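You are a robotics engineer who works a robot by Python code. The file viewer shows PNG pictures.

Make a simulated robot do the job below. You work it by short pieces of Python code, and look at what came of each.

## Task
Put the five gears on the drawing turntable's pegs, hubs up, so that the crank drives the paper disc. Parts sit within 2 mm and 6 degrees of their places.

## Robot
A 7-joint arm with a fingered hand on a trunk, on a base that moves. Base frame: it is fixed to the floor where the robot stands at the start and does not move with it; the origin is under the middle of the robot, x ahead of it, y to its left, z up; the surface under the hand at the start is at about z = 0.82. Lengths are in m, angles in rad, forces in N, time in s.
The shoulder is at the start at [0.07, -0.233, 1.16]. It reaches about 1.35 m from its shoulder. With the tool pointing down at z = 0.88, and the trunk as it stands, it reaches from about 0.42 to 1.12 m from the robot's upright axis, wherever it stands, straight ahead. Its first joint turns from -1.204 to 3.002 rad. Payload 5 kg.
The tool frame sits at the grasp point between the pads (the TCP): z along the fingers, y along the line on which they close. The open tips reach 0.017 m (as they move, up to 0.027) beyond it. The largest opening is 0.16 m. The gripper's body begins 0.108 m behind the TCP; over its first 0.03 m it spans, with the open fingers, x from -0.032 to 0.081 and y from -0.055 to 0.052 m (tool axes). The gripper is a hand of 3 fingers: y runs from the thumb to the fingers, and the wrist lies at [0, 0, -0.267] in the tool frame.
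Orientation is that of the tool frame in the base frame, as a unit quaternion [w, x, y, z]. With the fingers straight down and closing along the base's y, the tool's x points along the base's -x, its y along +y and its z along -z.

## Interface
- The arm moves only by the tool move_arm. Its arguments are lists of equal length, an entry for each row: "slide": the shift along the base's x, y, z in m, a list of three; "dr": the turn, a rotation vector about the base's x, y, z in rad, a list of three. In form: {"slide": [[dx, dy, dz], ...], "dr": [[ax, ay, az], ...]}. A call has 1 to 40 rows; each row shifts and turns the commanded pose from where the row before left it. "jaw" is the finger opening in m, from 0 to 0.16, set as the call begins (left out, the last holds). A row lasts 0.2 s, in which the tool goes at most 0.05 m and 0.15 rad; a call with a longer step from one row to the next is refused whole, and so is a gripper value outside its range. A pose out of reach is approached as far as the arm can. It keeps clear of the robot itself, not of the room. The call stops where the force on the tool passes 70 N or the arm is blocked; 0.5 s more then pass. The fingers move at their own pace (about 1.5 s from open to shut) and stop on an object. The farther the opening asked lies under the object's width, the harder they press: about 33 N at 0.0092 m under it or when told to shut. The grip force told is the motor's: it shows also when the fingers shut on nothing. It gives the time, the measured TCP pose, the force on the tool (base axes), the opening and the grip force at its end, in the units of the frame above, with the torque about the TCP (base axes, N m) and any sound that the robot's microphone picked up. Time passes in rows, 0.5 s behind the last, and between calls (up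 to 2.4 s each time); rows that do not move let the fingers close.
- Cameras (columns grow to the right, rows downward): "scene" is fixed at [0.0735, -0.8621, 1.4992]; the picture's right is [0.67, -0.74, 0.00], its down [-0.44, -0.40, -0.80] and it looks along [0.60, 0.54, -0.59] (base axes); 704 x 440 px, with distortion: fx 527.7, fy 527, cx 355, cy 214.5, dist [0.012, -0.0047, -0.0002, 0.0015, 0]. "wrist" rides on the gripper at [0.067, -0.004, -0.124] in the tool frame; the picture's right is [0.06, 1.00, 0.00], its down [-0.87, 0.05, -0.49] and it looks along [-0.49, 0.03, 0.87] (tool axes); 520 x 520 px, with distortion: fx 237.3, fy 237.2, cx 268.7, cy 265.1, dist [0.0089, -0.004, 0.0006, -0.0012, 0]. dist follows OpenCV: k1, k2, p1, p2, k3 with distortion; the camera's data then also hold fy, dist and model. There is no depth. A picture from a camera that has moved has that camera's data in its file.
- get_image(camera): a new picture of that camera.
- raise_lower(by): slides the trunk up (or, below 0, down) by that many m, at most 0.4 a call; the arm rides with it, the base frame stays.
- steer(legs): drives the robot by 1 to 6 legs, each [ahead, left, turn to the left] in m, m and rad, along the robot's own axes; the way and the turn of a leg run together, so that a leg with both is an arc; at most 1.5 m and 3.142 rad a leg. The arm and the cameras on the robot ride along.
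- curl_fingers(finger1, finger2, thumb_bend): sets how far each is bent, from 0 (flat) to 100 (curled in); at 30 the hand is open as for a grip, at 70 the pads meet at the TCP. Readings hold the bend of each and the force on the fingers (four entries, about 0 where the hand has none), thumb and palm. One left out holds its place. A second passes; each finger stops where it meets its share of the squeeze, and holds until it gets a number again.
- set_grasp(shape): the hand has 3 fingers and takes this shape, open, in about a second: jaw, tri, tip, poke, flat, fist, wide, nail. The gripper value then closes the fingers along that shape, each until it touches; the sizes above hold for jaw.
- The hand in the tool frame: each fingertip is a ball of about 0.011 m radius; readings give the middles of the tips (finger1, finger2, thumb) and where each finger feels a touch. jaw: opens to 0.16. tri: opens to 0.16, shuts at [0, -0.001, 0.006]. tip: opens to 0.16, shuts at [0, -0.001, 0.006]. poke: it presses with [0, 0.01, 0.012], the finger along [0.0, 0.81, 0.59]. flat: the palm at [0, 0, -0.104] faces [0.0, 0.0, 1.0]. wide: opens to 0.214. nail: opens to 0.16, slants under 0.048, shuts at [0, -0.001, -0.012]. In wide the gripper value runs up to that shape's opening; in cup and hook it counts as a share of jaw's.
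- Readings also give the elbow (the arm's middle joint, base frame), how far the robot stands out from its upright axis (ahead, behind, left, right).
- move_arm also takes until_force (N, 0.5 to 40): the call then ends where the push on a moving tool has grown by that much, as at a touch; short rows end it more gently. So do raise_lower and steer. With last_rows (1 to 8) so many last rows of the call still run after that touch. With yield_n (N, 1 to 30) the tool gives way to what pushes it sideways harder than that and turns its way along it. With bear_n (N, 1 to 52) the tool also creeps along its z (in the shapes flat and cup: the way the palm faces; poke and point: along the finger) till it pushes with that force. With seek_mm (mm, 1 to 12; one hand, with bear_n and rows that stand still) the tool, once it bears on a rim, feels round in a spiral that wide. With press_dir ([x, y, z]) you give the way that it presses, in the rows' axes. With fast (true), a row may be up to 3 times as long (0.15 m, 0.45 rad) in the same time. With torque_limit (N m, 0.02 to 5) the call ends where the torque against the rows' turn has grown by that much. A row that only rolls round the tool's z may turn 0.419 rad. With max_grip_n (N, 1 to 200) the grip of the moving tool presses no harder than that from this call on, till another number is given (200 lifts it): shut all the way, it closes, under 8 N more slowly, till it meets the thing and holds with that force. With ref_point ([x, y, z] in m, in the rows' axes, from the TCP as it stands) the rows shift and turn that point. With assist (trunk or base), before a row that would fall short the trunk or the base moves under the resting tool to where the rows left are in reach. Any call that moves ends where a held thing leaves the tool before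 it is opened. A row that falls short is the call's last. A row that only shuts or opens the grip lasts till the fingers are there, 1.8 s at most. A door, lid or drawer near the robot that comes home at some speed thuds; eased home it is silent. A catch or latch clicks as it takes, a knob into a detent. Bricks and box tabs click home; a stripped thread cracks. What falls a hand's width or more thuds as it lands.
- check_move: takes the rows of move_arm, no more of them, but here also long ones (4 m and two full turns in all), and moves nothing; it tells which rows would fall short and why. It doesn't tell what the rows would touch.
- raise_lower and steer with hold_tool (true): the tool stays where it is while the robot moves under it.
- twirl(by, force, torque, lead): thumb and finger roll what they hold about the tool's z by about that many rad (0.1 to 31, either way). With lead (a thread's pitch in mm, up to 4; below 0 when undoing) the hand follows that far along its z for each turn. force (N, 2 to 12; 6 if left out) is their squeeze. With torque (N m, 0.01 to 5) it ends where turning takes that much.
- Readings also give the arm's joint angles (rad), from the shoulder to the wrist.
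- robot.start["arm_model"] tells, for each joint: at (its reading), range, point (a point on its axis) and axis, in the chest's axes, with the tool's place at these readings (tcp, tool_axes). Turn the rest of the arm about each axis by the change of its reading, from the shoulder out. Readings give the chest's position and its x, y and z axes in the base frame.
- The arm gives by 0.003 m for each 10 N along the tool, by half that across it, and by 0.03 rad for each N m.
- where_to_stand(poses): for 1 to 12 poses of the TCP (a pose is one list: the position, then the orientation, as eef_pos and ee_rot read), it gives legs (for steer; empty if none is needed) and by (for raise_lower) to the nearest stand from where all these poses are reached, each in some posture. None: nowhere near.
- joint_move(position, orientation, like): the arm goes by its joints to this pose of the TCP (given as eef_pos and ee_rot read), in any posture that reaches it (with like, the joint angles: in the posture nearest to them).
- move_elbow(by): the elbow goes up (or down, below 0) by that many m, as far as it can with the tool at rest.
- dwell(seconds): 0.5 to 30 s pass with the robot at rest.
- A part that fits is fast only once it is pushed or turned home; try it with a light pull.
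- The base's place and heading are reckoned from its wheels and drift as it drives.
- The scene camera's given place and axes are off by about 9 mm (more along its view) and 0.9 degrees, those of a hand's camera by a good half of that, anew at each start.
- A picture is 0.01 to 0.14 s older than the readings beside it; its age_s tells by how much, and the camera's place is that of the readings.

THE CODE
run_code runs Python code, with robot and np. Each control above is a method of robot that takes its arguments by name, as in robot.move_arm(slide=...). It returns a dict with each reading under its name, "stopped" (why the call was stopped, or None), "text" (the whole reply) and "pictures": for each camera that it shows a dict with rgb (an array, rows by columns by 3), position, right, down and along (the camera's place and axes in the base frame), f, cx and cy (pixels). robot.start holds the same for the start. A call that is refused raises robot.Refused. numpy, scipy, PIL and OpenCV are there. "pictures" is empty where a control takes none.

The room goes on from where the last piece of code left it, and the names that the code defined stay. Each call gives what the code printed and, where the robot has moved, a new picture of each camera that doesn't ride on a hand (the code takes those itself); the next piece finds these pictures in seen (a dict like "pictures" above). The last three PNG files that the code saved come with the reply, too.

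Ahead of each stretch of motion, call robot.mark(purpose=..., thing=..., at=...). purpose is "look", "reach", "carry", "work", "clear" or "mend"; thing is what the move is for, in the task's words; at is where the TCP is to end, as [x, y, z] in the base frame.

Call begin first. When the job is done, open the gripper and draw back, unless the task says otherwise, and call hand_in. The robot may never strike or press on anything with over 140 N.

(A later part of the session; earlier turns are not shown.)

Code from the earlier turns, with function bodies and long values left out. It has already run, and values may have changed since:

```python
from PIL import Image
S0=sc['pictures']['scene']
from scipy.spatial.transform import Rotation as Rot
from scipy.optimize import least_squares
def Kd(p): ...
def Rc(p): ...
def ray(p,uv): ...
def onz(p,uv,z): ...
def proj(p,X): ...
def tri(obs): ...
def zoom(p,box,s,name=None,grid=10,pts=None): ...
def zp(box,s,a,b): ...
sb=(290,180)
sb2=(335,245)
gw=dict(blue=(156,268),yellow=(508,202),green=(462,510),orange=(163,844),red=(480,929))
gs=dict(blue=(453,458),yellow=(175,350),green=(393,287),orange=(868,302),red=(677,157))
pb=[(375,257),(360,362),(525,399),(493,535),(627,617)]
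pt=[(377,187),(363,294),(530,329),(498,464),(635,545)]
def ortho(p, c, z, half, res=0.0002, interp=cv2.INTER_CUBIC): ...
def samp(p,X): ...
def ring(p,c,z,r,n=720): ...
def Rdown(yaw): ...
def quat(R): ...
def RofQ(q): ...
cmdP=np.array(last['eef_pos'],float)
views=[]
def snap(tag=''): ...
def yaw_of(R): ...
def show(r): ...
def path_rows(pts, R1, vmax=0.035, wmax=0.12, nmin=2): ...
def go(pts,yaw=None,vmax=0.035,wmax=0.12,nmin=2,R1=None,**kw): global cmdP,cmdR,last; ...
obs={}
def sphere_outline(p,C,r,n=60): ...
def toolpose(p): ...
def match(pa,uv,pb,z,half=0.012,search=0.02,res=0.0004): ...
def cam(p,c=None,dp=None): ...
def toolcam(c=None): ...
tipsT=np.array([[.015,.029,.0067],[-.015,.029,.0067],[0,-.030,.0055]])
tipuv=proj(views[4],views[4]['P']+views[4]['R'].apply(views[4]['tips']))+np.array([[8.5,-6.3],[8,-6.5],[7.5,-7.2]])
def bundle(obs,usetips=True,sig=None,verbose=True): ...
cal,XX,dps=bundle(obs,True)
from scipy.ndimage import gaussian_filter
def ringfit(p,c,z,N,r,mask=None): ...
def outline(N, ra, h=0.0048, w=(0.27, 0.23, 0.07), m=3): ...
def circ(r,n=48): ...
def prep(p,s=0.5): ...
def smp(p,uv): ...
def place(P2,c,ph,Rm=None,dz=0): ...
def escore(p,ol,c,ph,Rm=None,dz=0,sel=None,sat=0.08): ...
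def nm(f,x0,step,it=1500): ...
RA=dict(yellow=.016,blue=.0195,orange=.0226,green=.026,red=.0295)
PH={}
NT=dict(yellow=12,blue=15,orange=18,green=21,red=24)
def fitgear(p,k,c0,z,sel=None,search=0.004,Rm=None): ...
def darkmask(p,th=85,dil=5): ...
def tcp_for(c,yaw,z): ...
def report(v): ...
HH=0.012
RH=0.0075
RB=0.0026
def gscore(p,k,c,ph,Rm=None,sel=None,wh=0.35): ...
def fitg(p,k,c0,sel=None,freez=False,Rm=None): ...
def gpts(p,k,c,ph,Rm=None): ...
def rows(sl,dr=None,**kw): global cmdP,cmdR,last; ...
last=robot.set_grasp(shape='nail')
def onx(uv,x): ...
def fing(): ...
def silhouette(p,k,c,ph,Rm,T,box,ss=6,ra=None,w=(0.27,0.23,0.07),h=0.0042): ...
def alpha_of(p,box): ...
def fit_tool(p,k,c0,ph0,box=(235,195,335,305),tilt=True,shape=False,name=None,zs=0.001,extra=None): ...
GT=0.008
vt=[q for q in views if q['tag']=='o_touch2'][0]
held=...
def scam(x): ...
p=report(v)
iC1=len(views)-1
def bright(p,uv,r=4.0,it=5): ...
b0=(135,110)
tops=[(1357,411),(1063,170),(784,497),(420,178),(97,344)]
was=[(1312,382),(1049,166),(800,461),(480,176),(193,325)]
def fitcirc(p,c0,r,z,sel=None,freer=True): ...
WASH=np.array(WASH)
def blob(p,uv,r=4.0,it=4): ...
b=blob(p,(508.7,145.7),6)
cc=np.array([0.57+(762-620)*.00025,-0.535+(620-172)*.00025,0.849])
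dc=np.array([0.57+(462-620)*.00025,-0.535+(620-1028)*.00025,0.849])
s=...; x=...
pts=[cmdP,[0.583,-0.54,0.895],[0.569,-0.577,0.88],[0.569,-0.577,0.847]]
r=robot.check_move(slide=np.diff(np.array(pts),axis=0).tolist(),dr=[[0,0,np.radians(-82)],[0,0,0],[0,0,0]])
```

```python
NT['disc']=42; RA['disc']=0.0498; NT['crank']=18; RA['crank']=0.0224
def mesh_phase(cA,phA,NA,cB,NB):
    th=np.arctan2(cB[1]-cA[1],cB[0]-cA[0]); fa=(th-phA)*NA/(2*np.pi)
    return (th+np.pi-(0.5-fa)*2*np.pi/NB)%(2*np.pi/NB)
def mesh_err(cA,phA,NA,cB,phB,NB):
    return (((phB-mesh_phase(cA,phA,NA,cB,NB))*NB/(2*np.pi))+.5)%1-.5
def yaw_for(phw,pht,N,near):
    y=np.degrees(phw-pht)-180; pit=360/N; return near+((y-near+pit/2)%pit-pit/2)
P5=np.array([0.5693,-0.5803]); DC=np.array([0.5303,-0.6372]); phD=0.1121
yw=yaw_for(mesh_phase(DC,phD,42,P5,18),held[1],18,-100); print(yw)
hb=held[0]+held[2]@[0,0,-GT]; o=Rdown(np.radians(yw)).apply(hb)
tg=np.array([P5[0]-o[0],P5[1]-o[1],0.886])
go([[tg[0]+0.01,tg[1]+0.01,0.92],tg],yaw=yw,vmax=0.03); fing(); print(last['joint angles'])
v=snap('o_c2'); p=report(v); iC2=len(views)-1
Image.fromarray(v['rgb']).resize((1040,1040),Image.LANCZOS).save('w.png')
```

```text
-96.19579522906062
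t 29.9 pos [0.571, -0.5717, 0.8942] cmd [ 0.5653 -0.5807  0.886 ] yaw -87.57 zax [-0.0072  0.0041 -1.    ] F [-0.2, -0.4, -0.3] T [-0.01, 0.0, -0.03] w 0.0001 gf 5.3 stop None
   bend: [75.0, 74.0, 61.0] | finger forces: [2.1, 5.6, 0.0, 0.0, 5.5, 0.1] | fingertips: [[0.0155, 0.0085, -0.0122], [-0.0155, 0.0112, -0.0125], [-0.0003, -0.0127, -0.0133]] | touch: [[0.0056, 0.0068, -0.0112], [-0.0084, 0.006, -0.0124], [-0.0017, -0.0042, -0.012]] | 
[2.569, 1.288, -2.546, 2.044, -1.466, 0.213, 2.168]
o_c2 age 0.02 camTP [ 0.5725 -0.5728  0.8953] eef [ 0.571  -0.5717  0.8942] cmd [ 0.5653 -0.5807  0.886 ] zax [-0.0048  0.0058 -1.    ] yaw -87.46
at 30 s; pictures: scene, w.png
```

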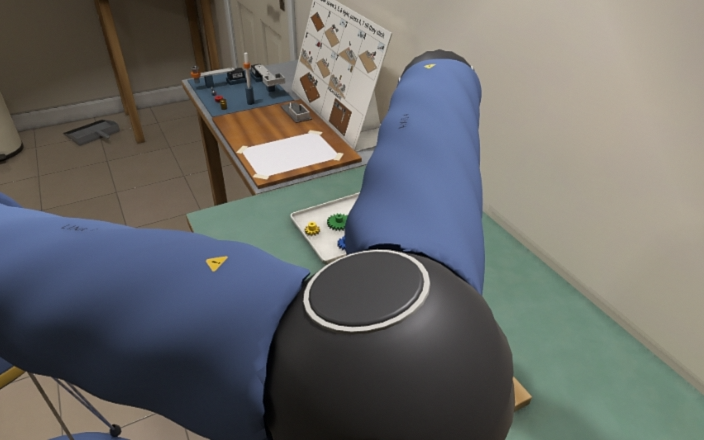

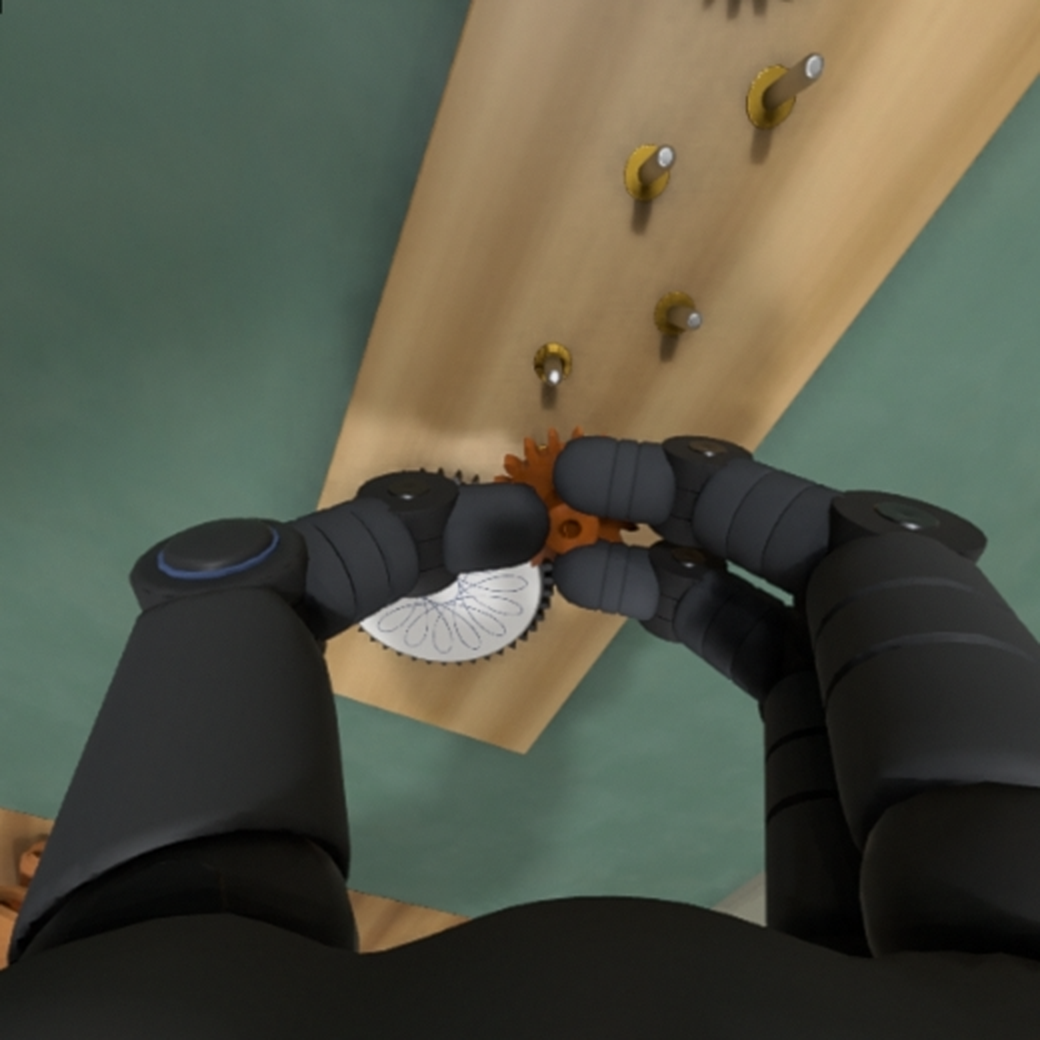

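```python
print(last['text'])
AM=robot.start['arm_model']; q0=np.array(AM['at']); JP=np.array(AM['point']); JA=np.array(AM['axis']); JA/=np.linalg.norm(JA,axis=1)[:,None]; JR=np.array(AM['range'])
T0=np.array(AM['tool_axes']); 
def fk(q,chest=None):
    R=np.eye(3); t=np.zeros(3); pts=[]
    for i in range(7):
        pts.append(R@JP[i]+t)
        Ri=Rot.from_rotvec(JA[i]*(q[i]-q0[i])).as_matrix(); t=R@(JP[i]-Ri@JP[i])+t; R=R@Ri
    c=np.array(last['chest position']) if chest is None else chest; A=np.array(last['chest axes']).T
    return c+A@(R@np.array(AM['tcp'])+t),A@R@T0.T,c+np.array(pts)@A.T
P_,R_,pp=fk(last['joint angles']); print(P_,last['eef_pos'],R_.round(3),pp[3],last['elbow'])
def ik(P,Rm,qs,chest=None,j=None,val=None):
    def f(q):
        a,b,_=fk(q,chest); r=[(a-P)*100,Rot.from_matrix(b@Rm.T).as_rotvec()*30,(q-qs)*0.003]
        if j is not None: r.append([(q[j]-val)*10])
        return np.concatenate(r)
    s=least_squares(f,qs); return s.x,np.linalg.norm(s.fun[:6])
qn=np.array(last['joint angles'])
for dz in (0,0.1,0.2,-0.1):
    ch=np.array(last['chest position'])+[0,0,dz]; print('trunk',dz); qs=qn.copy()
    for j3 in (-2.55,-2.4,-2.2,-2.0,-1.8,-1.6):
        qs,e=ik(np.array([0.5653,-0.5807,0.847]),Rdown(np.radians(-96)).as_matrix(),qs,ch,2,j3); print('  ',qs.round(2),round(e,3),fk(qs,ch)[2][3].round(2))
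```

```text
time: 29.9
eef_pos: [0.571, -0.5717, 0.8942]
ee_rot: [-0.004, 0.692, 0.722, -0.001]
wrist_force: [-0.2, -0.4, -0.3]
wrist_torque: [-0.01, 0.0, -0.03]
width: 0.0001
gripper_force: 5.3
shape: nail
bend: [75.0, 74.0, 61.0]
finger forces: [2.1, 5.6, 0.0, 0.0, 5.5, 0.1]
fingertips: [[0.0155, 0.0085, -0.0122], [-0.0155, 0.0112, -0.0125], [-0.0003, -0.0127, -0.0133]]
touch: [[0.0056, 0.0068, -0.0112], [-0.0084, 0.006, -0.0124], [-0.0017, -0.0042, -0.012]]
joint angles: [2.569, 1.288, -2.546, 2.044, -1.466, 0.213, 2.168]
elbow: [0.1909, -0.7692, 1.2949]
out of reach, approached as far as the arm can: row 13 (row 13: joint 3, 5 at its end (1 is at the shoulder); short by 0.005 m and 0.035 rad)
joints allow a turn about the tool's z of: [0.698, -5.061]
trunk travel left (down, up): [-0.551, 0.389]
robot x, y, heading: [0.0017, 0.0009, 0.003]
stands out: [0.65, 0.28, 0.28, 0.869]
chest position: [0.0039, -0.0073, 1.1634]
chest axes: [[1.0, 0.0001, -0.0027], [-0.0001, 1.0, 0.006], [0.0027, -0.006, 1.0]]
[ 0.56838418 -0.57075868  0.90046409] [0.571, -0.5717, 0.8942] [[-0.044  0.999  0.001]
 [ 0.999  0.044  0.003]
 [ 0.003  0.001 -1.   ]] [ 0.19034421 -0.7713369   1.29367812] [0.1909, -0.7692, 1.2949]
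trunk 0
   [ 2.48  1.32 -2.55  2.04 -1.41  0.14  2.3 ] 0.0 [ 0.19 -0.78  1.27]
   [ 2.37  1.35 -2.4   2.03 -1.47  0.12  2.29] 0.0 [ 0.19 -0.78  1.25]
   [ 2.21  1.38 -2.2   2.03 -1.52  0.1   2.29] 0.0 [ 0.19 -0.78  1.22]
   [ 2.04  1.4  -2.    2.02 -1.57  0.08  2.28] 0.0 [ 0.19 -0.79  1.21]
   [ 1.86  1.41 -1.8   2.02 -1.61  0.07  2.28] 0.0 [ 0.19 -0.79  1.19]
   [ 1.69  1.41 -1.6   2.02 -1.64  0.05  2.28] 0.0 [ 0.19 -0.79  1.18]
trunk 0.1
   [ 2.28  1.32 -2.55  2.01 -1.24  0.03  2.29] 0.0 [ 0.21 -0.78  1.34]
   [ 2.16  1.35 -2.4   2.   -1.3   0.01  2.28] 0.0 [ 0.21 -0.78  1.32]
   [ 2.    1.38 -2.2   2.   -1.36 -0.01  2.27] 0.0 [ 0.2  -0.78  1.3 ]
   [ 1.83  1.4  -2.    2.   -1.4  -0.03  2.26] 0.0 [ 0.2  -0.78  1.28]
   [ 1.66  1.41 -1.8   1.99 -1.44 -0.05  2.26] 0.0 [ 0.2  -0.79  1.26]
   [ 1.49  1.41 -1.6   1.99 -1.48 -0.06  2.25] 0.0 [ 0.2  -0.79  1.25]
trunk 0.2
   [ 2.06  1.27 -2.55  1.95 -1.05 -0.05  2.27] 0.0 [ 0.25 -0.77  1.42]
   [ 1.95  1.31 -2.4   1.94 -1.11 -0.07  2.25] 0.0 [ 0.24 -0.77  1.4 ]
   [ 1.8   1.34 -2.2   1.93 -1.17 -0.1   2.23] 0.0 [ 0.23 -0.78  1.38]
   [ 1.63  1.36 -2.    1.93 -1.22 -0.12  2.22] 0.0 [ 0.22 -0.78  1.36]
   [ 1.46  1.37 -1.8   1.93 -1.27 -0.14  2.21] 0.0 [ 0.21 -0.78  1.34]
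   [ 1.29  1.38 -1.6   1.92 -1.31 -0.15  2.2 ] 0.0 [ 0.21 -0.78  1.32]
trunk -0.1
   [ 2.66  1.28 -2.55  2.03 -1.54  0.27  2.28] 0.0 [ 0.18 -0.77  1.21]
   [ 2.55  1.32 -2.4   2.02 -1.6   0.24  2.28] 0.0 [ 0.18 -0.77  1.18]
   [ 2.39  1.35 -2.2   2.01 -1.66  0.22  2.28] 0.0 [ 0.19 -0.78  1.16]
   [ 2.22  1.37 -2.    2.01 -1.72  0.2   2.27] 0.0 [ 0.19 -0.78  1.14]
   [ 2.05  1.38 -1.8   2.01 -1.76  0.18  2.27] 0.0 [ 0.2  -0.78  1.12]
   [ 1.88  1.38 -1.6   2.   -1.8   0.16  2.27] 0.0 [ 0.2  -0.78  1.1 ]
at 30 s; pictures: none, as the robot has not moved
```

```python
last=robot.raise_lower(by=0.18,hold_tool=True); cmdP=np.array(last['eef_pos'],float); cmdR=RofQ(last['ee_rot']); show(last); fing(); print(last['joint angles'],last['text'].split('elbow')[1])
v=snap('o_c3'); p=report(v); iC3=len(views)-1
a=zoom(views[iC2],(230,20,430,300),4); b=zoom(v,(230,20,430,300),4)
Image.fromarray(np.hstack([np.array(a),np.array(b)])).save('w.png')
```

```text
t 33.4 pos [0.571, -0.5717, 0.8939] cmd [ 0.571  -0.5717  0.8939] yaw -87.24 zax [-0.0043  0.0041 -1.    ] F [-0.4, 0.1, -0.1] T [-0.01, -0.01, 0.01] w 0.0001 gf 5.4 stop None
   bend: [75.0, 74.0, 61.0] | finger forces: [2.0, 5.5, 0.0, 0.0, 5.4, 0.0] | fingertips: [[0.0155, 0.0085, -0.0122], [-0.0155, 0.0112, -0.0125], [-0.0003, -0.0127, -0.0133]] | touch: [[0.0061, 0.0064, -0.0115], [-0.0079, 0.0059, -0.0111], [-0.0016, -0.0034, -0.0116]] | 
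[2.215, 1.288, -2.552, 2.004, -1.182, 0.007, 2.155] : [0.2306, -0.7667, 1.4196]
trunk travel left (down, up): [-0.731, 0.209]
robot x, y, heading: [0.0017, 0.0009, 0.003]
stands out: [0.65, 0.28, 0.28, 0.869]
chest position: [0.0039, -0.0068, 1.3415]
chest axes: [[1.0, 0.0, -0.0029], [0.0, 1.0, 0.006], [0.0029, -0.006, 1.0]]
o_c3 age 0.035 camTP [ 0.5724 -0.5729  0.8949] eef [ 0.571  -0.5717  0.8939] cmd [ 0.571  -0.5717  0.8939] zax [-0.0053  0.0053 -1.    ] yaw -87.29
at 33 s; pictures: scene, w.png
```

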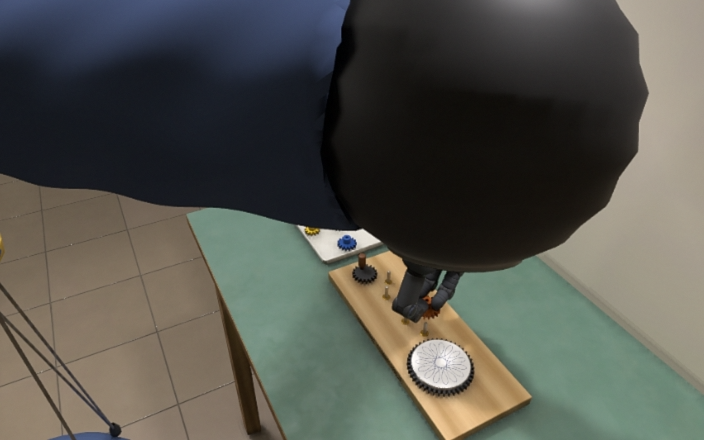

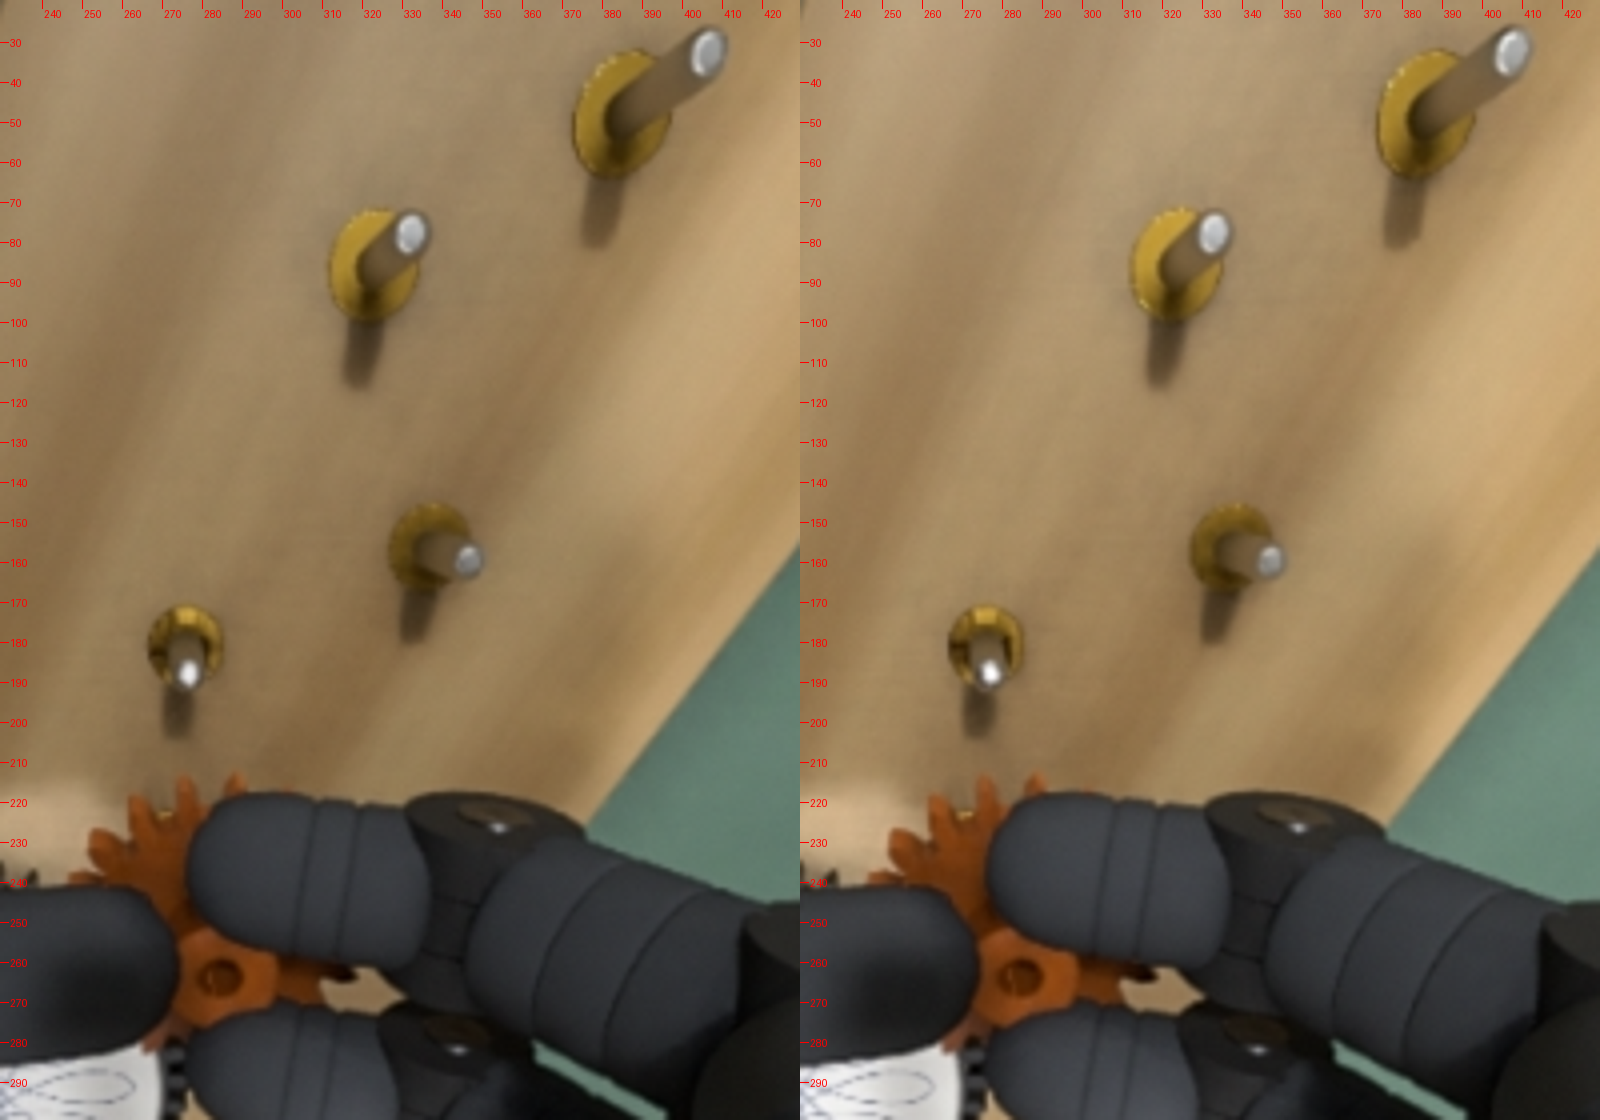

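```python
def pegobs(i,ks,X=None,shift=(0,0),verbose=True):
    p=cam(views[i]); out={}
    for k in ks:
        Xk=np.r_[WASH[k-1],0.865] if X is None else X['P%d'%k]
        uv=proj(p,Xk)[0]+shift
        if not(6<uv[0]<513 and 6<uv[1]<513): continue
        g=gaussian_filter(p['rgb'].min(2).astype(float),1.2); u0,v0=int(round(uv[0])),int(round(uv[1])); R_=6
        sub=g[max(v0-R_,0):v0+R_+1,u0-R_:u0+R_+1]; j=np.unravel_index(sub.argmax(),sub.shape); uv=np.array([u0-R_+j[1],max(v0-R_,0)+j[0]],float)
        c0=onz(p,[uv],Xk[2])[0]; t=bright(p,uv,0.0030*237/((c0-p['position'])@p['along'])*1.1)
        c0=onz(p,[t],Xk[2])[0]
        w,s=fitcirc(p,c0,0.0067,Xk[2]-0.0238,freer=False)
        out['P%d'%k]=t; out['W%d'%k]=proj(p,[w[0],w[1],Xk[2]-0.0238])[0]
        if verbose: print(i,k,t.round(2),(t-proj(p,Xk)[0]).round(1),'washer-top',((w-c0[:2])*1000).round(2),round(s,2))
    return out
OB={}   # view -> {feature: uv}
for k in obs:
    if k[0]!='P':
        for i,u in obs[k]: OB.setdefault(i,{})[k]=u
OB[iC1].update(pegobs(iC1,range(1,6)))
OB[iC3]=pegobs(iC3,range(1,5))
ino=[i for i,q in enumerate(views) if q['tag']=='nail'][0]; pp_=cam(views[ino])
OB[ino]={'blue':blob(pp_,(376.5,204),6),'red':blob(pp_,(239.7,310.6),6)}
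def paperobs(i,c0,z,sel=None):
    p=cam(views[i]); x,s=fitcirc(p,c0,RP,z,sel=sel,freer=False); return proj(p,[x[0],x[1],z])[0],s
def bundle2(verbose=True):
    keys=sorted({k for i in OB for k in OB[i] if k[0]!='W'}); vs=sorted(OB)
    X0=[]
    for k in keys:
        o=[(cam(views[i]),OB[i][k]) for i in vs if k in OB[i]]
        X0.append(onz(o[0][0],[o[0][1]],0.865)[0] if k[0]=='P' else tri(o)[0])
    def unp(x):
        X=dict(zip(keys,x[9+6*len(vs):].reshape(-1,3)))
        for k in keys:
            if k[0]=='P': X['W'+k[1]]=X[k]-[0,0,x[8]]
        return x[:6],x[9:9+6*len(vs)].reshape(-1,6),X
    def res(x):
        c,dp,X=unp(x)
        r=[c[:3]/0.004,c[3:]/0.007,(dp[:,:3]/0.0009).ravel(),(dp[:,3:]/0.0012).ravel()]
        r.append([(X[k][2]-x[6])/0.0001 for k in keys if k in gw]); r.append([(X[k][2]-x[7])/0.00005 for k in keys if k[0]=='P'])
        for j,i in enumerate(vs):
            cs=cam(views[i],c,dp[j]); ks=list(OB[i]); s=np.array([0.2 if (k in gw or k[0]=='P') else 0.4 for k in ks])
            r.append(((proj(cs,[X[k] for k in ks])-np.array([OB[i][k] for k in ks]))/s[:,None]).ravel())
        r.append((proj(toolcam(c),tipsT)-tipuv).ravel()/1.5)
        return np.concatenate(r)
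    s=least_squares(res,np.r_[cal,0.845,0.865,0.024,np.zeros(6*len(vs)),np.ravel(X0)],x_scale=0.001,loss='soft_l1',f_scale=2); x=s.x
    c,dp,X=unp(x); sd=np.sqrt(np.diag(np.linalg.inv(s.jac.T@s.jac)))
    print('cal',(x[:3]*1000).round(2),np.degrees(x[3:6]).round(3),'sd',(sd[:3]*1000).round(2),np.degrees(sd[3:6]).round(2),'z',x[6:9].round(4),'cost %.1f'%s.cost)
    if verbose:
        for j,i in enumerate(vs):
            cs=cam(views[i],c,dp[j]); print(i,'dp',(dp[j]*1000).round(1),{k:(proj(cs,X[k])[0]-u).round(1).tolist() for k,u in OB[i].items()})
    Pm=np.array([X['P%d'%k] for k in range(1,6)]); print(Pm.round(4).tolist(),(np.linalg.norm(np.diff(Pm,axis=0),axis=1)*1000).round(2))
    return c,X,dict(zip(vs,dp))
cal2,X2,dps2=bundle2()
```

```text
15 1 [328.43 168.2 ] [-0.2 -0.5] washer-top [1.07 0.17] 0.43
15 2 [286.26 133.8 ] [-0.2 -0.1] washer-top [0.5  0.15] 0.47
15 3 [246.58 180.63] [0.2 0.1] washer-top [-0.18 -0.11] 0.59
15 4 [194.45 135.04] [ 0.3 -0.3] washer-top [ 0.11 -0.2 ] 0.6
15 5 [148.24 158.86] [ 0.  -0.2] washer-top [ 0.12 -0.01] 0.57
17 1 [407.11  32.19] [ 5.2 -5.9] washer-top [ 0.39 -0.74] 0.4
17 2 [332.85  77.7 ] [ 4.  -4.4] washer-top [0.51 0.08] 0.41
17 3 [347.3  159.23] [ 4.4 -3.4] washer-top [-0.68 -0.09] 0.46
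17 4 [277.26 187.64] [ 2.8 -2.6] washer-top [-0.14  0.79] 0.5
cal [-5.39 -3.5  -1.35] [-0.191  0.095 -0.222] sd [0.75 0.55 1.44] [0.13 0.12 0.13] z [0.8442 0.8714 0.0229] cost 21.9
0 dp [ 0.1  0.2  0.   0.3 -0.2 -0.7] {'blue': [0.1, -0.0], 'yellow': [-0.0, 0.0], 'green': [-0.0, 0.0], 'orange': [-0.0, -0.1], 'red': [-0.0, 0.1], 'board': [0.0, -0.1], 'tape1': [-0.0, 0.5], 'tape2': [0.0, -0.1]}
1 dp [ 0.1 -0.  -0.4 -0.2  0.1  0.1] {'blue': [0.0, 0.0], 'yellow': [0.0, 0.0], 'green': [0.0, -0.0], 'orange': [-0.1, 0.1], 'red': [0.0, -0.1], 'trayB': [-0.0, 0.1], 'board': [-0.1, -0.0], 'tape1': [0.1, -0.2], 'tape2': [0.0, -0.1]}
4 dp [-0.1  0.   0.6  0.1  0.2  0. ] {'blue': [0.0, 0.0], 'red': [-0.1, -0.0], 'trayB': [0.0, -0.0], 'board': [-0.0, 0.0], 'tape1': [0.2, 0.0], 'tape2': [-0.1, 0.0]}
10 dp [-0.5 -0.1 -0.2  0.  -0.2  0.6] {'blue': [-0.0, -0.1], 'red': [0.1, 0.1]}
15 dp [0.4 0.  0.  0.  0.3 0.1] {'blue': [0.0, 0.0], 'P1': [0.1, 0.2], 'W1': [-0.5, -1.0], 'P2': [0.0, 0.1], 'W2': [-0.4, -0.5], 'P3': [0.1, -0.1], 'W3': [0.3, 0.2], 'P4': [-0.1, 0.1], 'W4': [0.1, -0.1], 'P5': [0.0, 0.0], 'W5': [-0.0, -0.1]}
17 dp [ 0.1 -0.1  0.   0.1  0.1 -0.3] {'P1': [0.1, 0.2], 'W1': [-0.3, -1.4], 'P2': [0.2, -0.1], 'W2': [-0.8, 0.2], 'P3': [-0.2, 0.1], 'W3': [0.7, 0.1], 'P4': [-0.0, -0.2], 'W4': [0.0, 1.0]}
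[[0.6218, -0.4646, 0.8714], [0.5914, -0.4847, 0.8714], [0.6083, -0.5204, 0.8714], [0.5702, -0.5403, 0.8714], [0.5711, -0.5764, 0.8714]] [36.4  39.49 42.93 36.19]
at 33 s; pictures: none, as the robot has not moved
```

```python
ims=[]
def zz(p,c,h=14,s=12):
    x0=max(0,int(c[0])-h); y0=max(0,int(c[1])-h); return np.array(zoom(p,(x0,y0,x0+2*h,y0+2*h),s,grid=5))
r1=[zz(views[0],(28,92)),zz(views[1],(265,32)),zz(views[4],(351,102)),zz(S0,(397,248))]
r2=[zz(views[iC1],(447,20)),zz(S0,(328,273)),zz(views[iC3],(263,376)),zz(S0,(531,398))]
Image.fromarray(np.vstack([np.hstack(r1),np.hstack(r2)])).save('w.png')
for i,q in enumerate(views): print(i,q['tag'],(toolpose(q)[1].T@(toolpose(q)[0]-q['P'])*1000).round(1),((toolpose(q)[0]-q['P'])*1000).round(1),((toolpose(q)[0]-q['cmdP'])*1000).round(1))
```

```text
0 start [-1.  -0.6 -1.9] [ 1.  -0.6  1.9] [ 1.  -0.6  1.9]
1 in1 [-0.3 -0.8 -1.2] [ 0.9 -0.2  1.2] [-0.3  0.7  3.7]
2 in2 [ 0.   0.1 -0.5] [-0.   0.   0.5] [-0.7  1.1  1.9]
3 in2b [-0.1  0.2 -0.8] [-0.2  0.2  0.8] [-0.9  1.3  2.2]
4 in2c [-0.1  0.2 -0.8] [-0.2  0.2  0.8] [-0.9  1.3  2.2]
5 o_pre [-2.1 -1.2  0.9] [ 2.1  1.3 -0.9] [0.4 2.4 2.3]
6 o_pre2 [-2.1 -1.2  0.9] [ 2.1  1.3 -0.9] [0.4 2.4 2.3]
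7 o_touch [-2.8  1.8 -0.6] [-0.1  3.3  0.6] [-0.1  3.3  0.6]
8 o_grip [ 0.  -1.4 -1.4] [ 1.2 -0.7  1.4] [0.  0.8 1. ]
9 o_lift [-0.9  0.  -0.9] [0.4 0.8 0.9] [0.4 0.8 0.9]
10 nail [ 0.7 -2.  -1.2] [ 1.4 -1.6  1.2] [-0.3 -0.1  1.6]
11 o_pre3 [-0.1 -0.7  0.8] [ 0.6 -0.3 -0.8] [ 0.8 -0.9  0.4]
12 o_touch2 [-0.5 -0.3 -0.4] [0.5 0.3 0.4] [0.5 0.3 0.4]
13 o_grip2 [-0.8  0.1 -0.6] [0.3 0.8 0.6] [0.3 0.8 0.6]
14 o_lift2 [-1.  -1.  -0.9] [1.4 0.3 0.9] [-0.2  1.3 -0.3]
15 o_c1 [0.1 0.4 0.5] [ 0.1  0.4 -0.5] [-0.   0.8 -3.5]
16 o_c2 [-1.2  1.4 -1.1] [ 1.5 -1.1  1.1] [7.2 7.8 9.3]
17 o_c3 [-1.2  1.3 -1. ] [ 1.4 -1.2  1. ] [ 1.4 -1.2  1. ]
at 33 s; pictures: w.png
```

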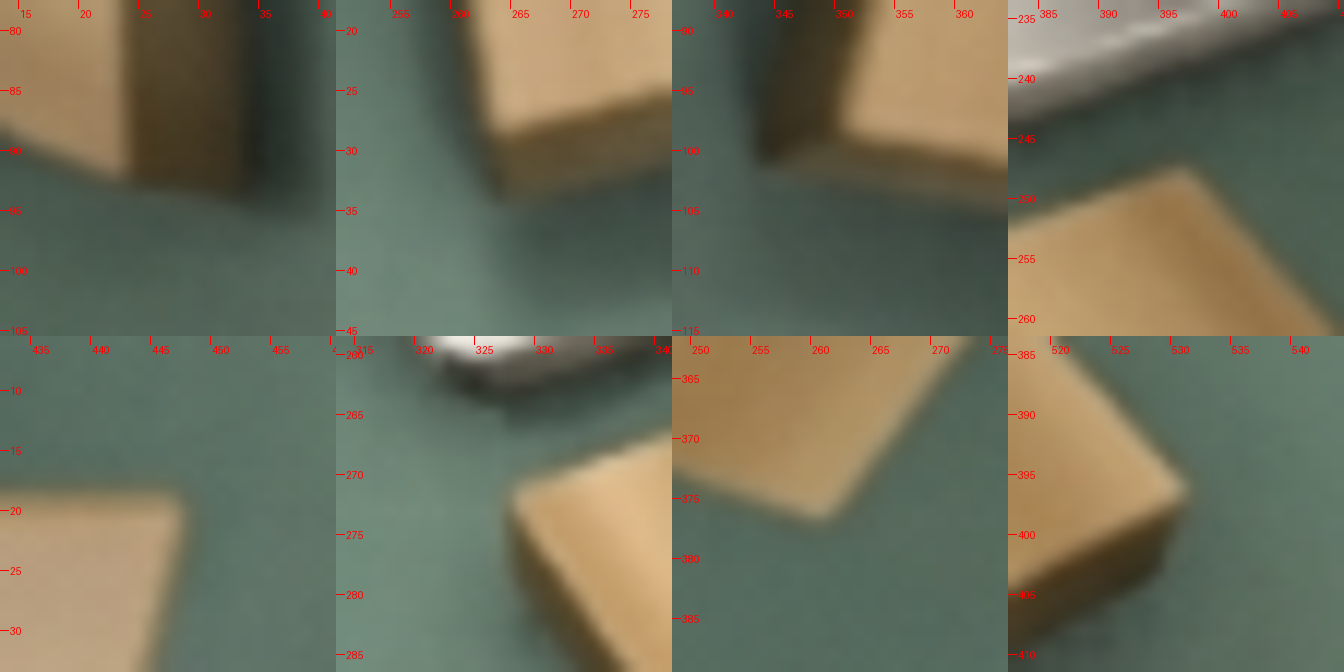

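```python
for i in OB: OB[i].pop('board',None)
OB[0]['BA']=np.array([24.1,92.7]); OB[1]['BA']=np.array([263.6,28.8]); OB[4]['BA']=np.array([350.3,98.6])
OB[iC1]['BB']=np.array([448.2,18.4]); OB[iC3]['BC']=np.array([261.2,377.1])
SOB={'BA':(397.3,247.0),'BB':(327.6,271.4),'BC':(531.6,396.4)}
for k in gs: SOB[k]=zp(sb,8,*gs[k])
for j in range(5): SOB['P%d'%(j+1)]=zp(sb2,7,*pt[j]); SOB['W%d'%(j+1)]=zp(sb2,7,*pb[j])
for i in (iC1,iC3):
    for k in ('W1','W2'): OB[i].pop(k,None)
def bundle2(verbose=True):
    keys=sorted({k for i in OB for k in OB[i] if k[0]!='W'}); vs=sorted(OB)
    X0=[]
    for k in keys:
        o=[(cam(views[i]),OB[i][k]) for i in vs if k in OB[i]]
        X0.append(onz(o[0][0],[o[0][1]],0.871 if k[0]=='P' else 0.847)[0] if k[0] in 'PB' else tri(o)[0])
    def unp(x):
        X=dict(zip(keys,x[15+6*len(vs):].reshape(-1,3)))
        for k in keys:
            if k[0]=='P': X['W'+k[1]]=X[k]-[0,0,x[8]]
        return x[:6],x[15:15+6*len(vs)].reshape(-1,6),X
    def res(x):
        c,dp,X=unp(x)
        r=[c[:3]/0.004,c[3:]/0.007,(dp[:,:3]/0.0008).ravel(),(dp[:,3:]/0.0012).ravel(),x[9:12]/.008,x[12:15]/.012]
        r.append([(X[k][2]-x[6])/0.0001 for k in keys if k in gw]); r.append([(X[k][2]-x[7])/0.00005 for k in keys if k[0]=='P'])
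        r.append([(X[k][2]-(x[7]-x[8]-0.0005))/0.0004 for k in keys if k[0]=='B'])
        for j,i in enumerate(vs):
            cs=cam(views[i],c,dp[j]); ks=list(OB[i]); s=np.array([0.2 if (k in gw or k[0]=='P') else 0.4 for k in ks])
            r.append(((proj(cs,[X[k] for k in ks])-np.array([OB[i][k] for k in ks]))/s[:,None]).ravel())
        r.append((proj(scam(x[9:15]),[X[k] for k in SOB])-np.array(list(SOB.values()))).ravel()/0.3)
        r.append((proj(toolcam(c),tipsT)-tipuv).ravel()/1.5)
        return np.concatenate(r)
    s=least_squares(res,np.r_[cal,0.845,0.871,0.023,np.zeros(6+6*len(vs)),np.ravel(X0)],x_scale=0.001,loss='soft_l1',f_scale=2); x=s.x
    c,dp,X=unp(x); C=np.linalg.inv(s.jac.T@s.jac); sd=np.sqrt(np.diag(C))
    print('cal',(x[:3]*1000).round(2),np.degrees(x[3:6]).round(3),'sd',(sd[:3]*1000).round(2),np.degrees(sd[3:6]).round(2),'z',x[6:9].round(4),'sd peg-hub',np.sqrt(C[6,6]+C[7,7]-2*C[6,7]).round(4),'cost %.1f'%s.cost)
    if verbose:
        for j,i in enumerate(vs):
            cs=cam(views[i],c,dp[j]); print(i,'dp',(dp[j]*1000).round(1),{k:(proj(cs,X[k])[0]-u).round(1).tolist() for k,u in OB[i].items()})
        print('scene',x[9:15].round(4),{k:(proj(scam(x[9:15]),X[k])[0]-u).round(1).tolist() for k,u in SOB.items()})
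    Pm=np.array([X['P%d'%k] for k in range(1,6)]); print(Pm.round(4).tolist(),(np.linalg.norm(np.diff(Pm,axis=0),axis=1)*1000).round(2))
    return c,X,dict(zip(vs,dp)),scam(x[9:15])
cal2,X2,dps2,SC=bundle2(); print({k:X2[k].round(4).tolist() for k in X2})
```

```text
cal [-5.6  -3.88 -0.61] [-0.091  0.025 -0.267] sd [0.61 0.51 1.3 ] [0.11 0.11 0.12] z [0.8439 0.8645 0.0242] sd peg-hub 0.0007 cost 14.1
0 dp [-0.2  0.   0.1  0.1  0.  -0.5] {'blue': [0.0, -0.0], 'yellow': [-0.0, 0.0], 'green': [0.0, 0.0], 'orange': [-0.0, -0.2], 'red': [0.0, 0.0], 'tape1': [-0.0, 0.4], 'tape2': [0.0, -0.1], 'BA': [-0.0, 0.1]}
1 dp [ 0.2 -0.2 -0.7 -0.3  0.   0.1] {'blue': [0.0, 0.0], 'yellow': [-0.0, 0.0], 'green': [0.0, -0.0], 'orange': [-0.1, 0.1], 'red': [0.0, -0.1], 'trayB': [-0.0, 0.0], 'tape1': [0.0, -0.2], 'tape2': [0.0, -0.1], 'BA': [0.1, 0.0]}
4 dp [ 0.1  0.1  0.5  0.2  0.  -0.1] {'blue': [0.0, 0.0], 'red': [-0.0, -0.0], 'trayB': [0.0, -0.0], 'tape1': [0.2, 0.0], 'tape2': [-0.1, 0.0], 'BA': [0.0, -0.0]}
10 dp [-0.3  0.1 -0.3  0.  -0.2  0.5] {'blue': [-0.1, -0.1], 'red': [0.1, 0.1]}
15 dp [0.4 0.3 0.8 0.2 0.1 0.3] {'blue': [0.0, -0.0], 'P1': [0.0, 0.0], 'P2': [-0.1, -0.0], 'P3': [0.1, -0.0], 'W3': [0.3, 0.1], 'P4': [-0.1, 0.1], 'W4': [0.2, -0.2], 'P5': [-0.0, 0.0], 'W5': [0.1, -0.2], 'BB': [0.0, 0.0]}
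17 dp [-0.3 -0.3 -0.4 -0.1 -0.1 -0.5] {'P1': [-0.0, 0.0], 'P2': [0.1, -0.0], 'P3': [-0.1, 0.1], 'W3': [0.6, -0.0], 'P4': [-0.0, -0.2], 'W4': [-0.0, 0.8], 'BC': [-0.1, -0.1]}
scene [-0.0015 -0.0023  0.0017  0.0094 -0.0121  0.0039] {'BA': [0.0, -0.0], 'BB': [-0.0, 0.1], 'BC': [0.1, -0.1], 'blue': [0.1, -0.1], 'yellow': [-0.2, 0.1], 'green': [-0.0, -0.0], 'orange': [0.1, -0.0], 'red': [0.2, -0.0], 'P1': [0.1, 0.1], 'W1': [-0.3, 0.1], 'P2': [0.1, -0.0], 'W2': [-0.1, 0.3], 'P3': [0.1, -0.0], 'W3': [-0.2, 0.1], 'P4': [0.2, -0.1], 'W4': [-0.1, -0.1], 'P5': [0.1, -0.0], 'W5': [-0.1, -0.1]}
[[0.6236, -0.4635, 0.8645], [0.5921, -0.4844, 0.8645], [0.6097, -0.5215, 0.8645], [0.5701, -0.5421, 0.8645], [0.571, -0.5797, 0.8645]] [37.84 41.07 44.62 37.61]
{'BA': [0.71, -0.418, 0.8397], 'BB': [0.5704, -0.3661, 0.8398], 'BC': [0.5789, -0.762, 0.8397], 'P1': [0.6236, -0.4635, 0.8645], 'P2': [0.5921, -0.4844, 0.8645], 'P3': [0.6097, -0.5215, 0.8645], 'P4': [0.5701, -0.5421, 0.8645], 'P5': [0.571, -0.5797, 0.8645], 'blue': [0.6633, -0.3276, 0.8439], 'green': [0.7039, -0.2694, 0.8439], 'orange': [0.7814, -0.3642, 0.8439], 'red': [0.7981, -0.2868, 0.8439], 'tape1': [0.8896, -0.0934, 0.8325], 'tape2': [0.9408, 0.0364, 0.8321], 'trayB': [0.5949, -0.333, 0.8327], 'yellow': [0.6471, -0.2466, 0.8439], 'W1': [0.6236, -0.4635, 0.8403], 'W2': [0.5921, -0.4844, 0.8403], 'W3': [0.6097, -0.5215, 0.8403], 'W4': [0.5701, -0.5421, 0.8403], 'W5': [0.571, -0.5797, 0.8403]}
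at 33 s; pictures: none, as the robot has not moved
```

```python
cal=cal2; XX=X2; dps=dps2; ZH=0.8439; ZT=ZH-HH; ZW=0.8403; ZP=0.8645; ZS=ZW+GT
PG={k:XX['P%d'%k] for k in range(1,6)}
CV={i:cam(views[i],cal,dps[i]) for i in dps}
for k in ('yellow','blue','orange','green','red'):
    vs=[CV[0],CV[1]]+([CV[4],CV[10]] if k in('red',) else []); N=NT[k]; c=XX[k]
    x,s=nm(lambda x:sum(escore(p,outline(N,x[2],x[3]),[c[0],c[1],x[0]],x[1]) for p in vs),[ZT,PH[k],RA[k],.0042],[.0005,.02,.0003,.0003]); print(k,x.round(4)); RA[k]=x[2]; PH[k]=x[1]
# depth of the gear face in the tool frame: same gear seen from two heights
def toolview(v): tc=toolcam(); tc['rgb']=v['rgb']; tc.pop('fl',None); return tc
F=np.diag([1.,-1,-1])
pn=CV[10]; c_,ph_,s=fitg(pn,'orange',onz(pn,[(283.5,229.2)],ZH)[0]-[0,0,HH],darkmask(pn)); sel=darkmask(pn)
x,s=nm(lambda x:escore(pn,outline(18,x[0],x[1]),c_,ph_,sel=sel),[.022,.0042],[.0003,.0003]); print('orange RA',x); RA['orange']=x[0]
tv=toolview(vt); print('touch',fitg(tv,'orange',np.array([0.0,.0025,-.0006]),darkmask(tv,110),True,F))
pc=CV[iC1]
dc=np.array([0.532,-0.6365,ZS]); ol=outline(42,0.0497,.0042); phs=np.arange(12)/12*2*np.pi/42; inb=lambda uv:(uv[:,0]>3)*1.
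ph=phs[np.argmax([escore(pc,ol,dc,a,sel=inb) for a in phs])]
x,s=nm(lambda x:escore(pc,outline(42,x[3],.0042),[x[0],x[1],ZS],x[2],sel=inb),[dc[0],dc[1],ph,.0497],[.0003,.0003,.01,.0003]); print('disc',x.round(4),s,np.linalg.norm(x[:2]-PG[5][:2])); DC=x[:2]; phD=x[2]; RA['disc']=x[3]
x,s=nm(lambda x:escore(pc,circ(x[1],128),[DC[0],DC[1],x[0]],0,sel=inb),[ZS+.003,.044],[.001,.0003]); print('paper',x,s); ZD,RP=x
cc=np.array([0.607,-0.4225,ZS]); best=[]
for N in (17,18,19):
    for ph in np.arange(4)/4*2*np.pi/N:
        x,s=nm(lambda x:escore(pc,outline(N,x[3],.0042),[x[0],x[1],ZS],x[2]),[cc[0],cc[1],ph,.0222],[.0003,.0003,.02,.0003],400); best.append((round(s,3),N,x.round(4)))
best.sort(key=lambda b:-b[0]); print(best[:4]); CC=best[0][2][:2]; phC=best[0][2][2]; print(np.linalg.norm(CC-PG[1][:2]))
q=dict(pc); q['rgb']=(255*(pc['rgb']/255.)**0.6).astype(np.uint8)
a=zoom(q,(40,40,160,210),6,pts=proj(pc,place(outline(42,RA['disc'],.0042,m=2)[0],[*DC,ZS],phD))); b=zoom(q,(320,40,440,210),6,pts=proj(pc,place(outline(best[0][1],best[0][2][3],.0042,m=2)[0],[*CC,ZS],phC)))
Image.fromarray(np.hstack([np.array(a),np.array(b)])).save('w.png')
```

```text
yellow [0.8321 0.1716 0.0155 0.0042]
blue [0.832  0.4034 0.019  0.004 ]
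orange [0.8318 0.1577 0.0218 0.0038]
green [0.8321 0.0291 0.0256 0.0043]
red [0.8317 0.0512 0.0292 0.0042]
orange RA [0.02239387 0.00448786]
touch (array([-0.00210917,  0.00283005,  0.00137628]), np.float64(0.016401175324688853), np.float64(0.6318117904522406))
disc [ 0.5321 -0.6362  0.1105  0.0497] 0.49507257824886153 0.06859557931843714
paper [0.85147812 0.04351888] 0.6310858758447659
[(np.float64(0.557), 18, array([ 0.6077, -0.4219,  0.1575,  0.0223])), (np.float64(0.557), 18, array([ 0.6077, -0.4219,  0.1574,  0.0223])), (np.float64(0.463), 19, array([ 0.6074, -0.4205,  0.0788,  0.023 ])), (np.float64(0.463), 19, array([ 0.6074, -0.4205,  0.0789,  0.023 ]))]
0.0444973318358255
at 33 s; pictures: w.png
```

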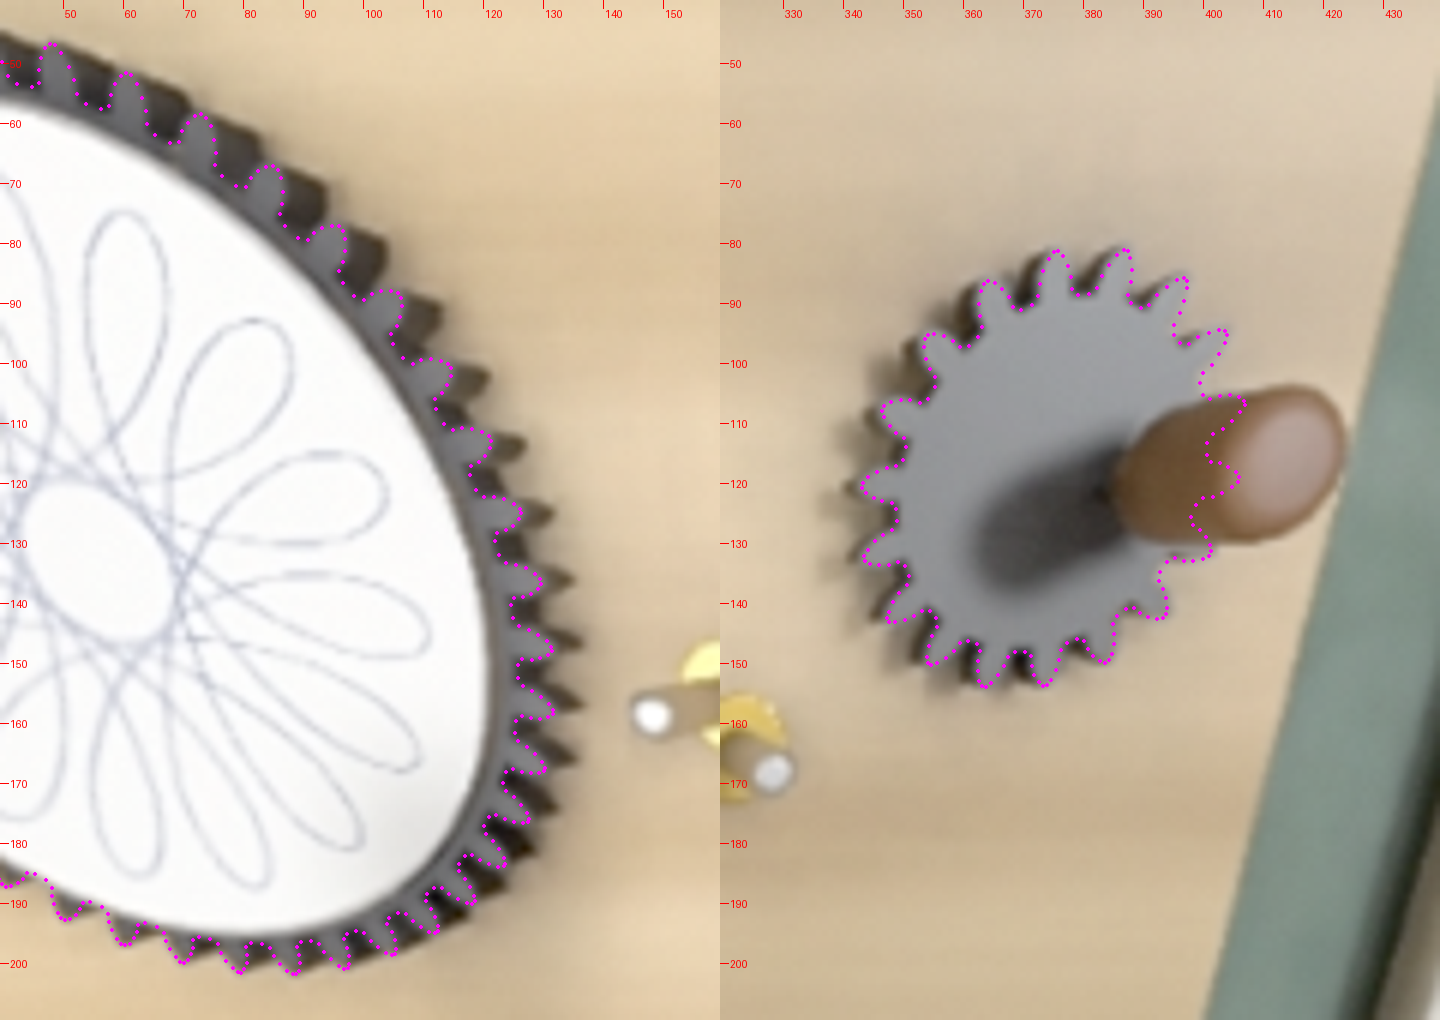

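```python
TH=0.0043
def gscore(p,k,c,ph,Rm=None,sel=None,wh=0.35):
    return escore(p,outline(NT[k],RA[k],TH),c,ph,Rm,0,sel)+wh*escore(p,circ(RH),c,0,Rm,HH,sel)+wh*escore(p,circ(RB,24),c,0,Rm,HH,sel)
RA['orange']=0.0223; RB=0.0028; RH=0.0076
pn=CV[10]; seln=darkmask(pn)
gn={}
for k in ('orange','red','blue'):
    c0=c_ if k=='orange' else np.r_[XX[k][:2],ZT]; gn[k]=fitg(pn,k,c0,seln); print(k,gn[k],gn[k][0]-c0)
for vi in (11,12):
    vv=views[vi]; sel=darkmask(vv,110); prep(vv)
    f=lambda x:sum(gscore(cam(vv,cal,np.r_[x[:3],0,0,x[3]]),k,gn[k][0],gn[k][1],sel=sel) for k in gn)
    best=max([nm(f,[a,b,c,0],[.0004,.0004,.0005,.002],250) for a,b,c in ((0,0,0),(.001,-.001,0),(0,-.001,.001))],key=lambda r:r[1])
    pv=cam(vv,cal,np.r_[best[0][:3],0,0,best[0][3]]); print(vi,best,'TP',pv['TP'].round(4),'gear in tool',(pv['TR'].T@(gn['orange'][0]-pv['TP'])*1000).round(2))
zoom(pv,(180,170,400,330),5,'w.png',pts=np.vstack([gpts(pv,k,gn[k][0],gn[k][1]) for k in gn]))
```

```text
orange (array([ 0.73013153, -0.33990017,  0.8319    ]), np.float64(0.020038779640855157), np.float64(0.8742871791598475)) [-3.59170924e-05  3.54019408e-05  0.00000000e+00]
red (array([ 0.79799694, -0.28692037,  0.8319    ]), np.float64(0.05087702650711634), np.float64(1.0396582538159533)) [-7.46914560e-05 -1.02671676e-04  0.00000000e+00]
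blue (array([ 0.66308489, -0.32776033,  0.8319    ]), np.float64(-0.009695654859654491), np.float64(1.0485212854070216)) [-0.00017376 -0.0001818   0.        ]
11 (array([-0.00098306,  0.0001275 ,  0.00074893,  0.00231092]), np.float64(2.5316096681944043)) TP [ 0.7331 -0.343   0.8476] gear in tool [-1.27  4.11 15.71]
12 (array([ 4.83712174e-04, -5.90425078e-04, -9.17320202e-06,  4.71697659e-03]), np.float64(2.3079953405274676)) TP [ 0.7318 -0.3424  0.8317] gear in tool [-1.34  2.72 -0.15]
at 33 s; pictures: w.png
```

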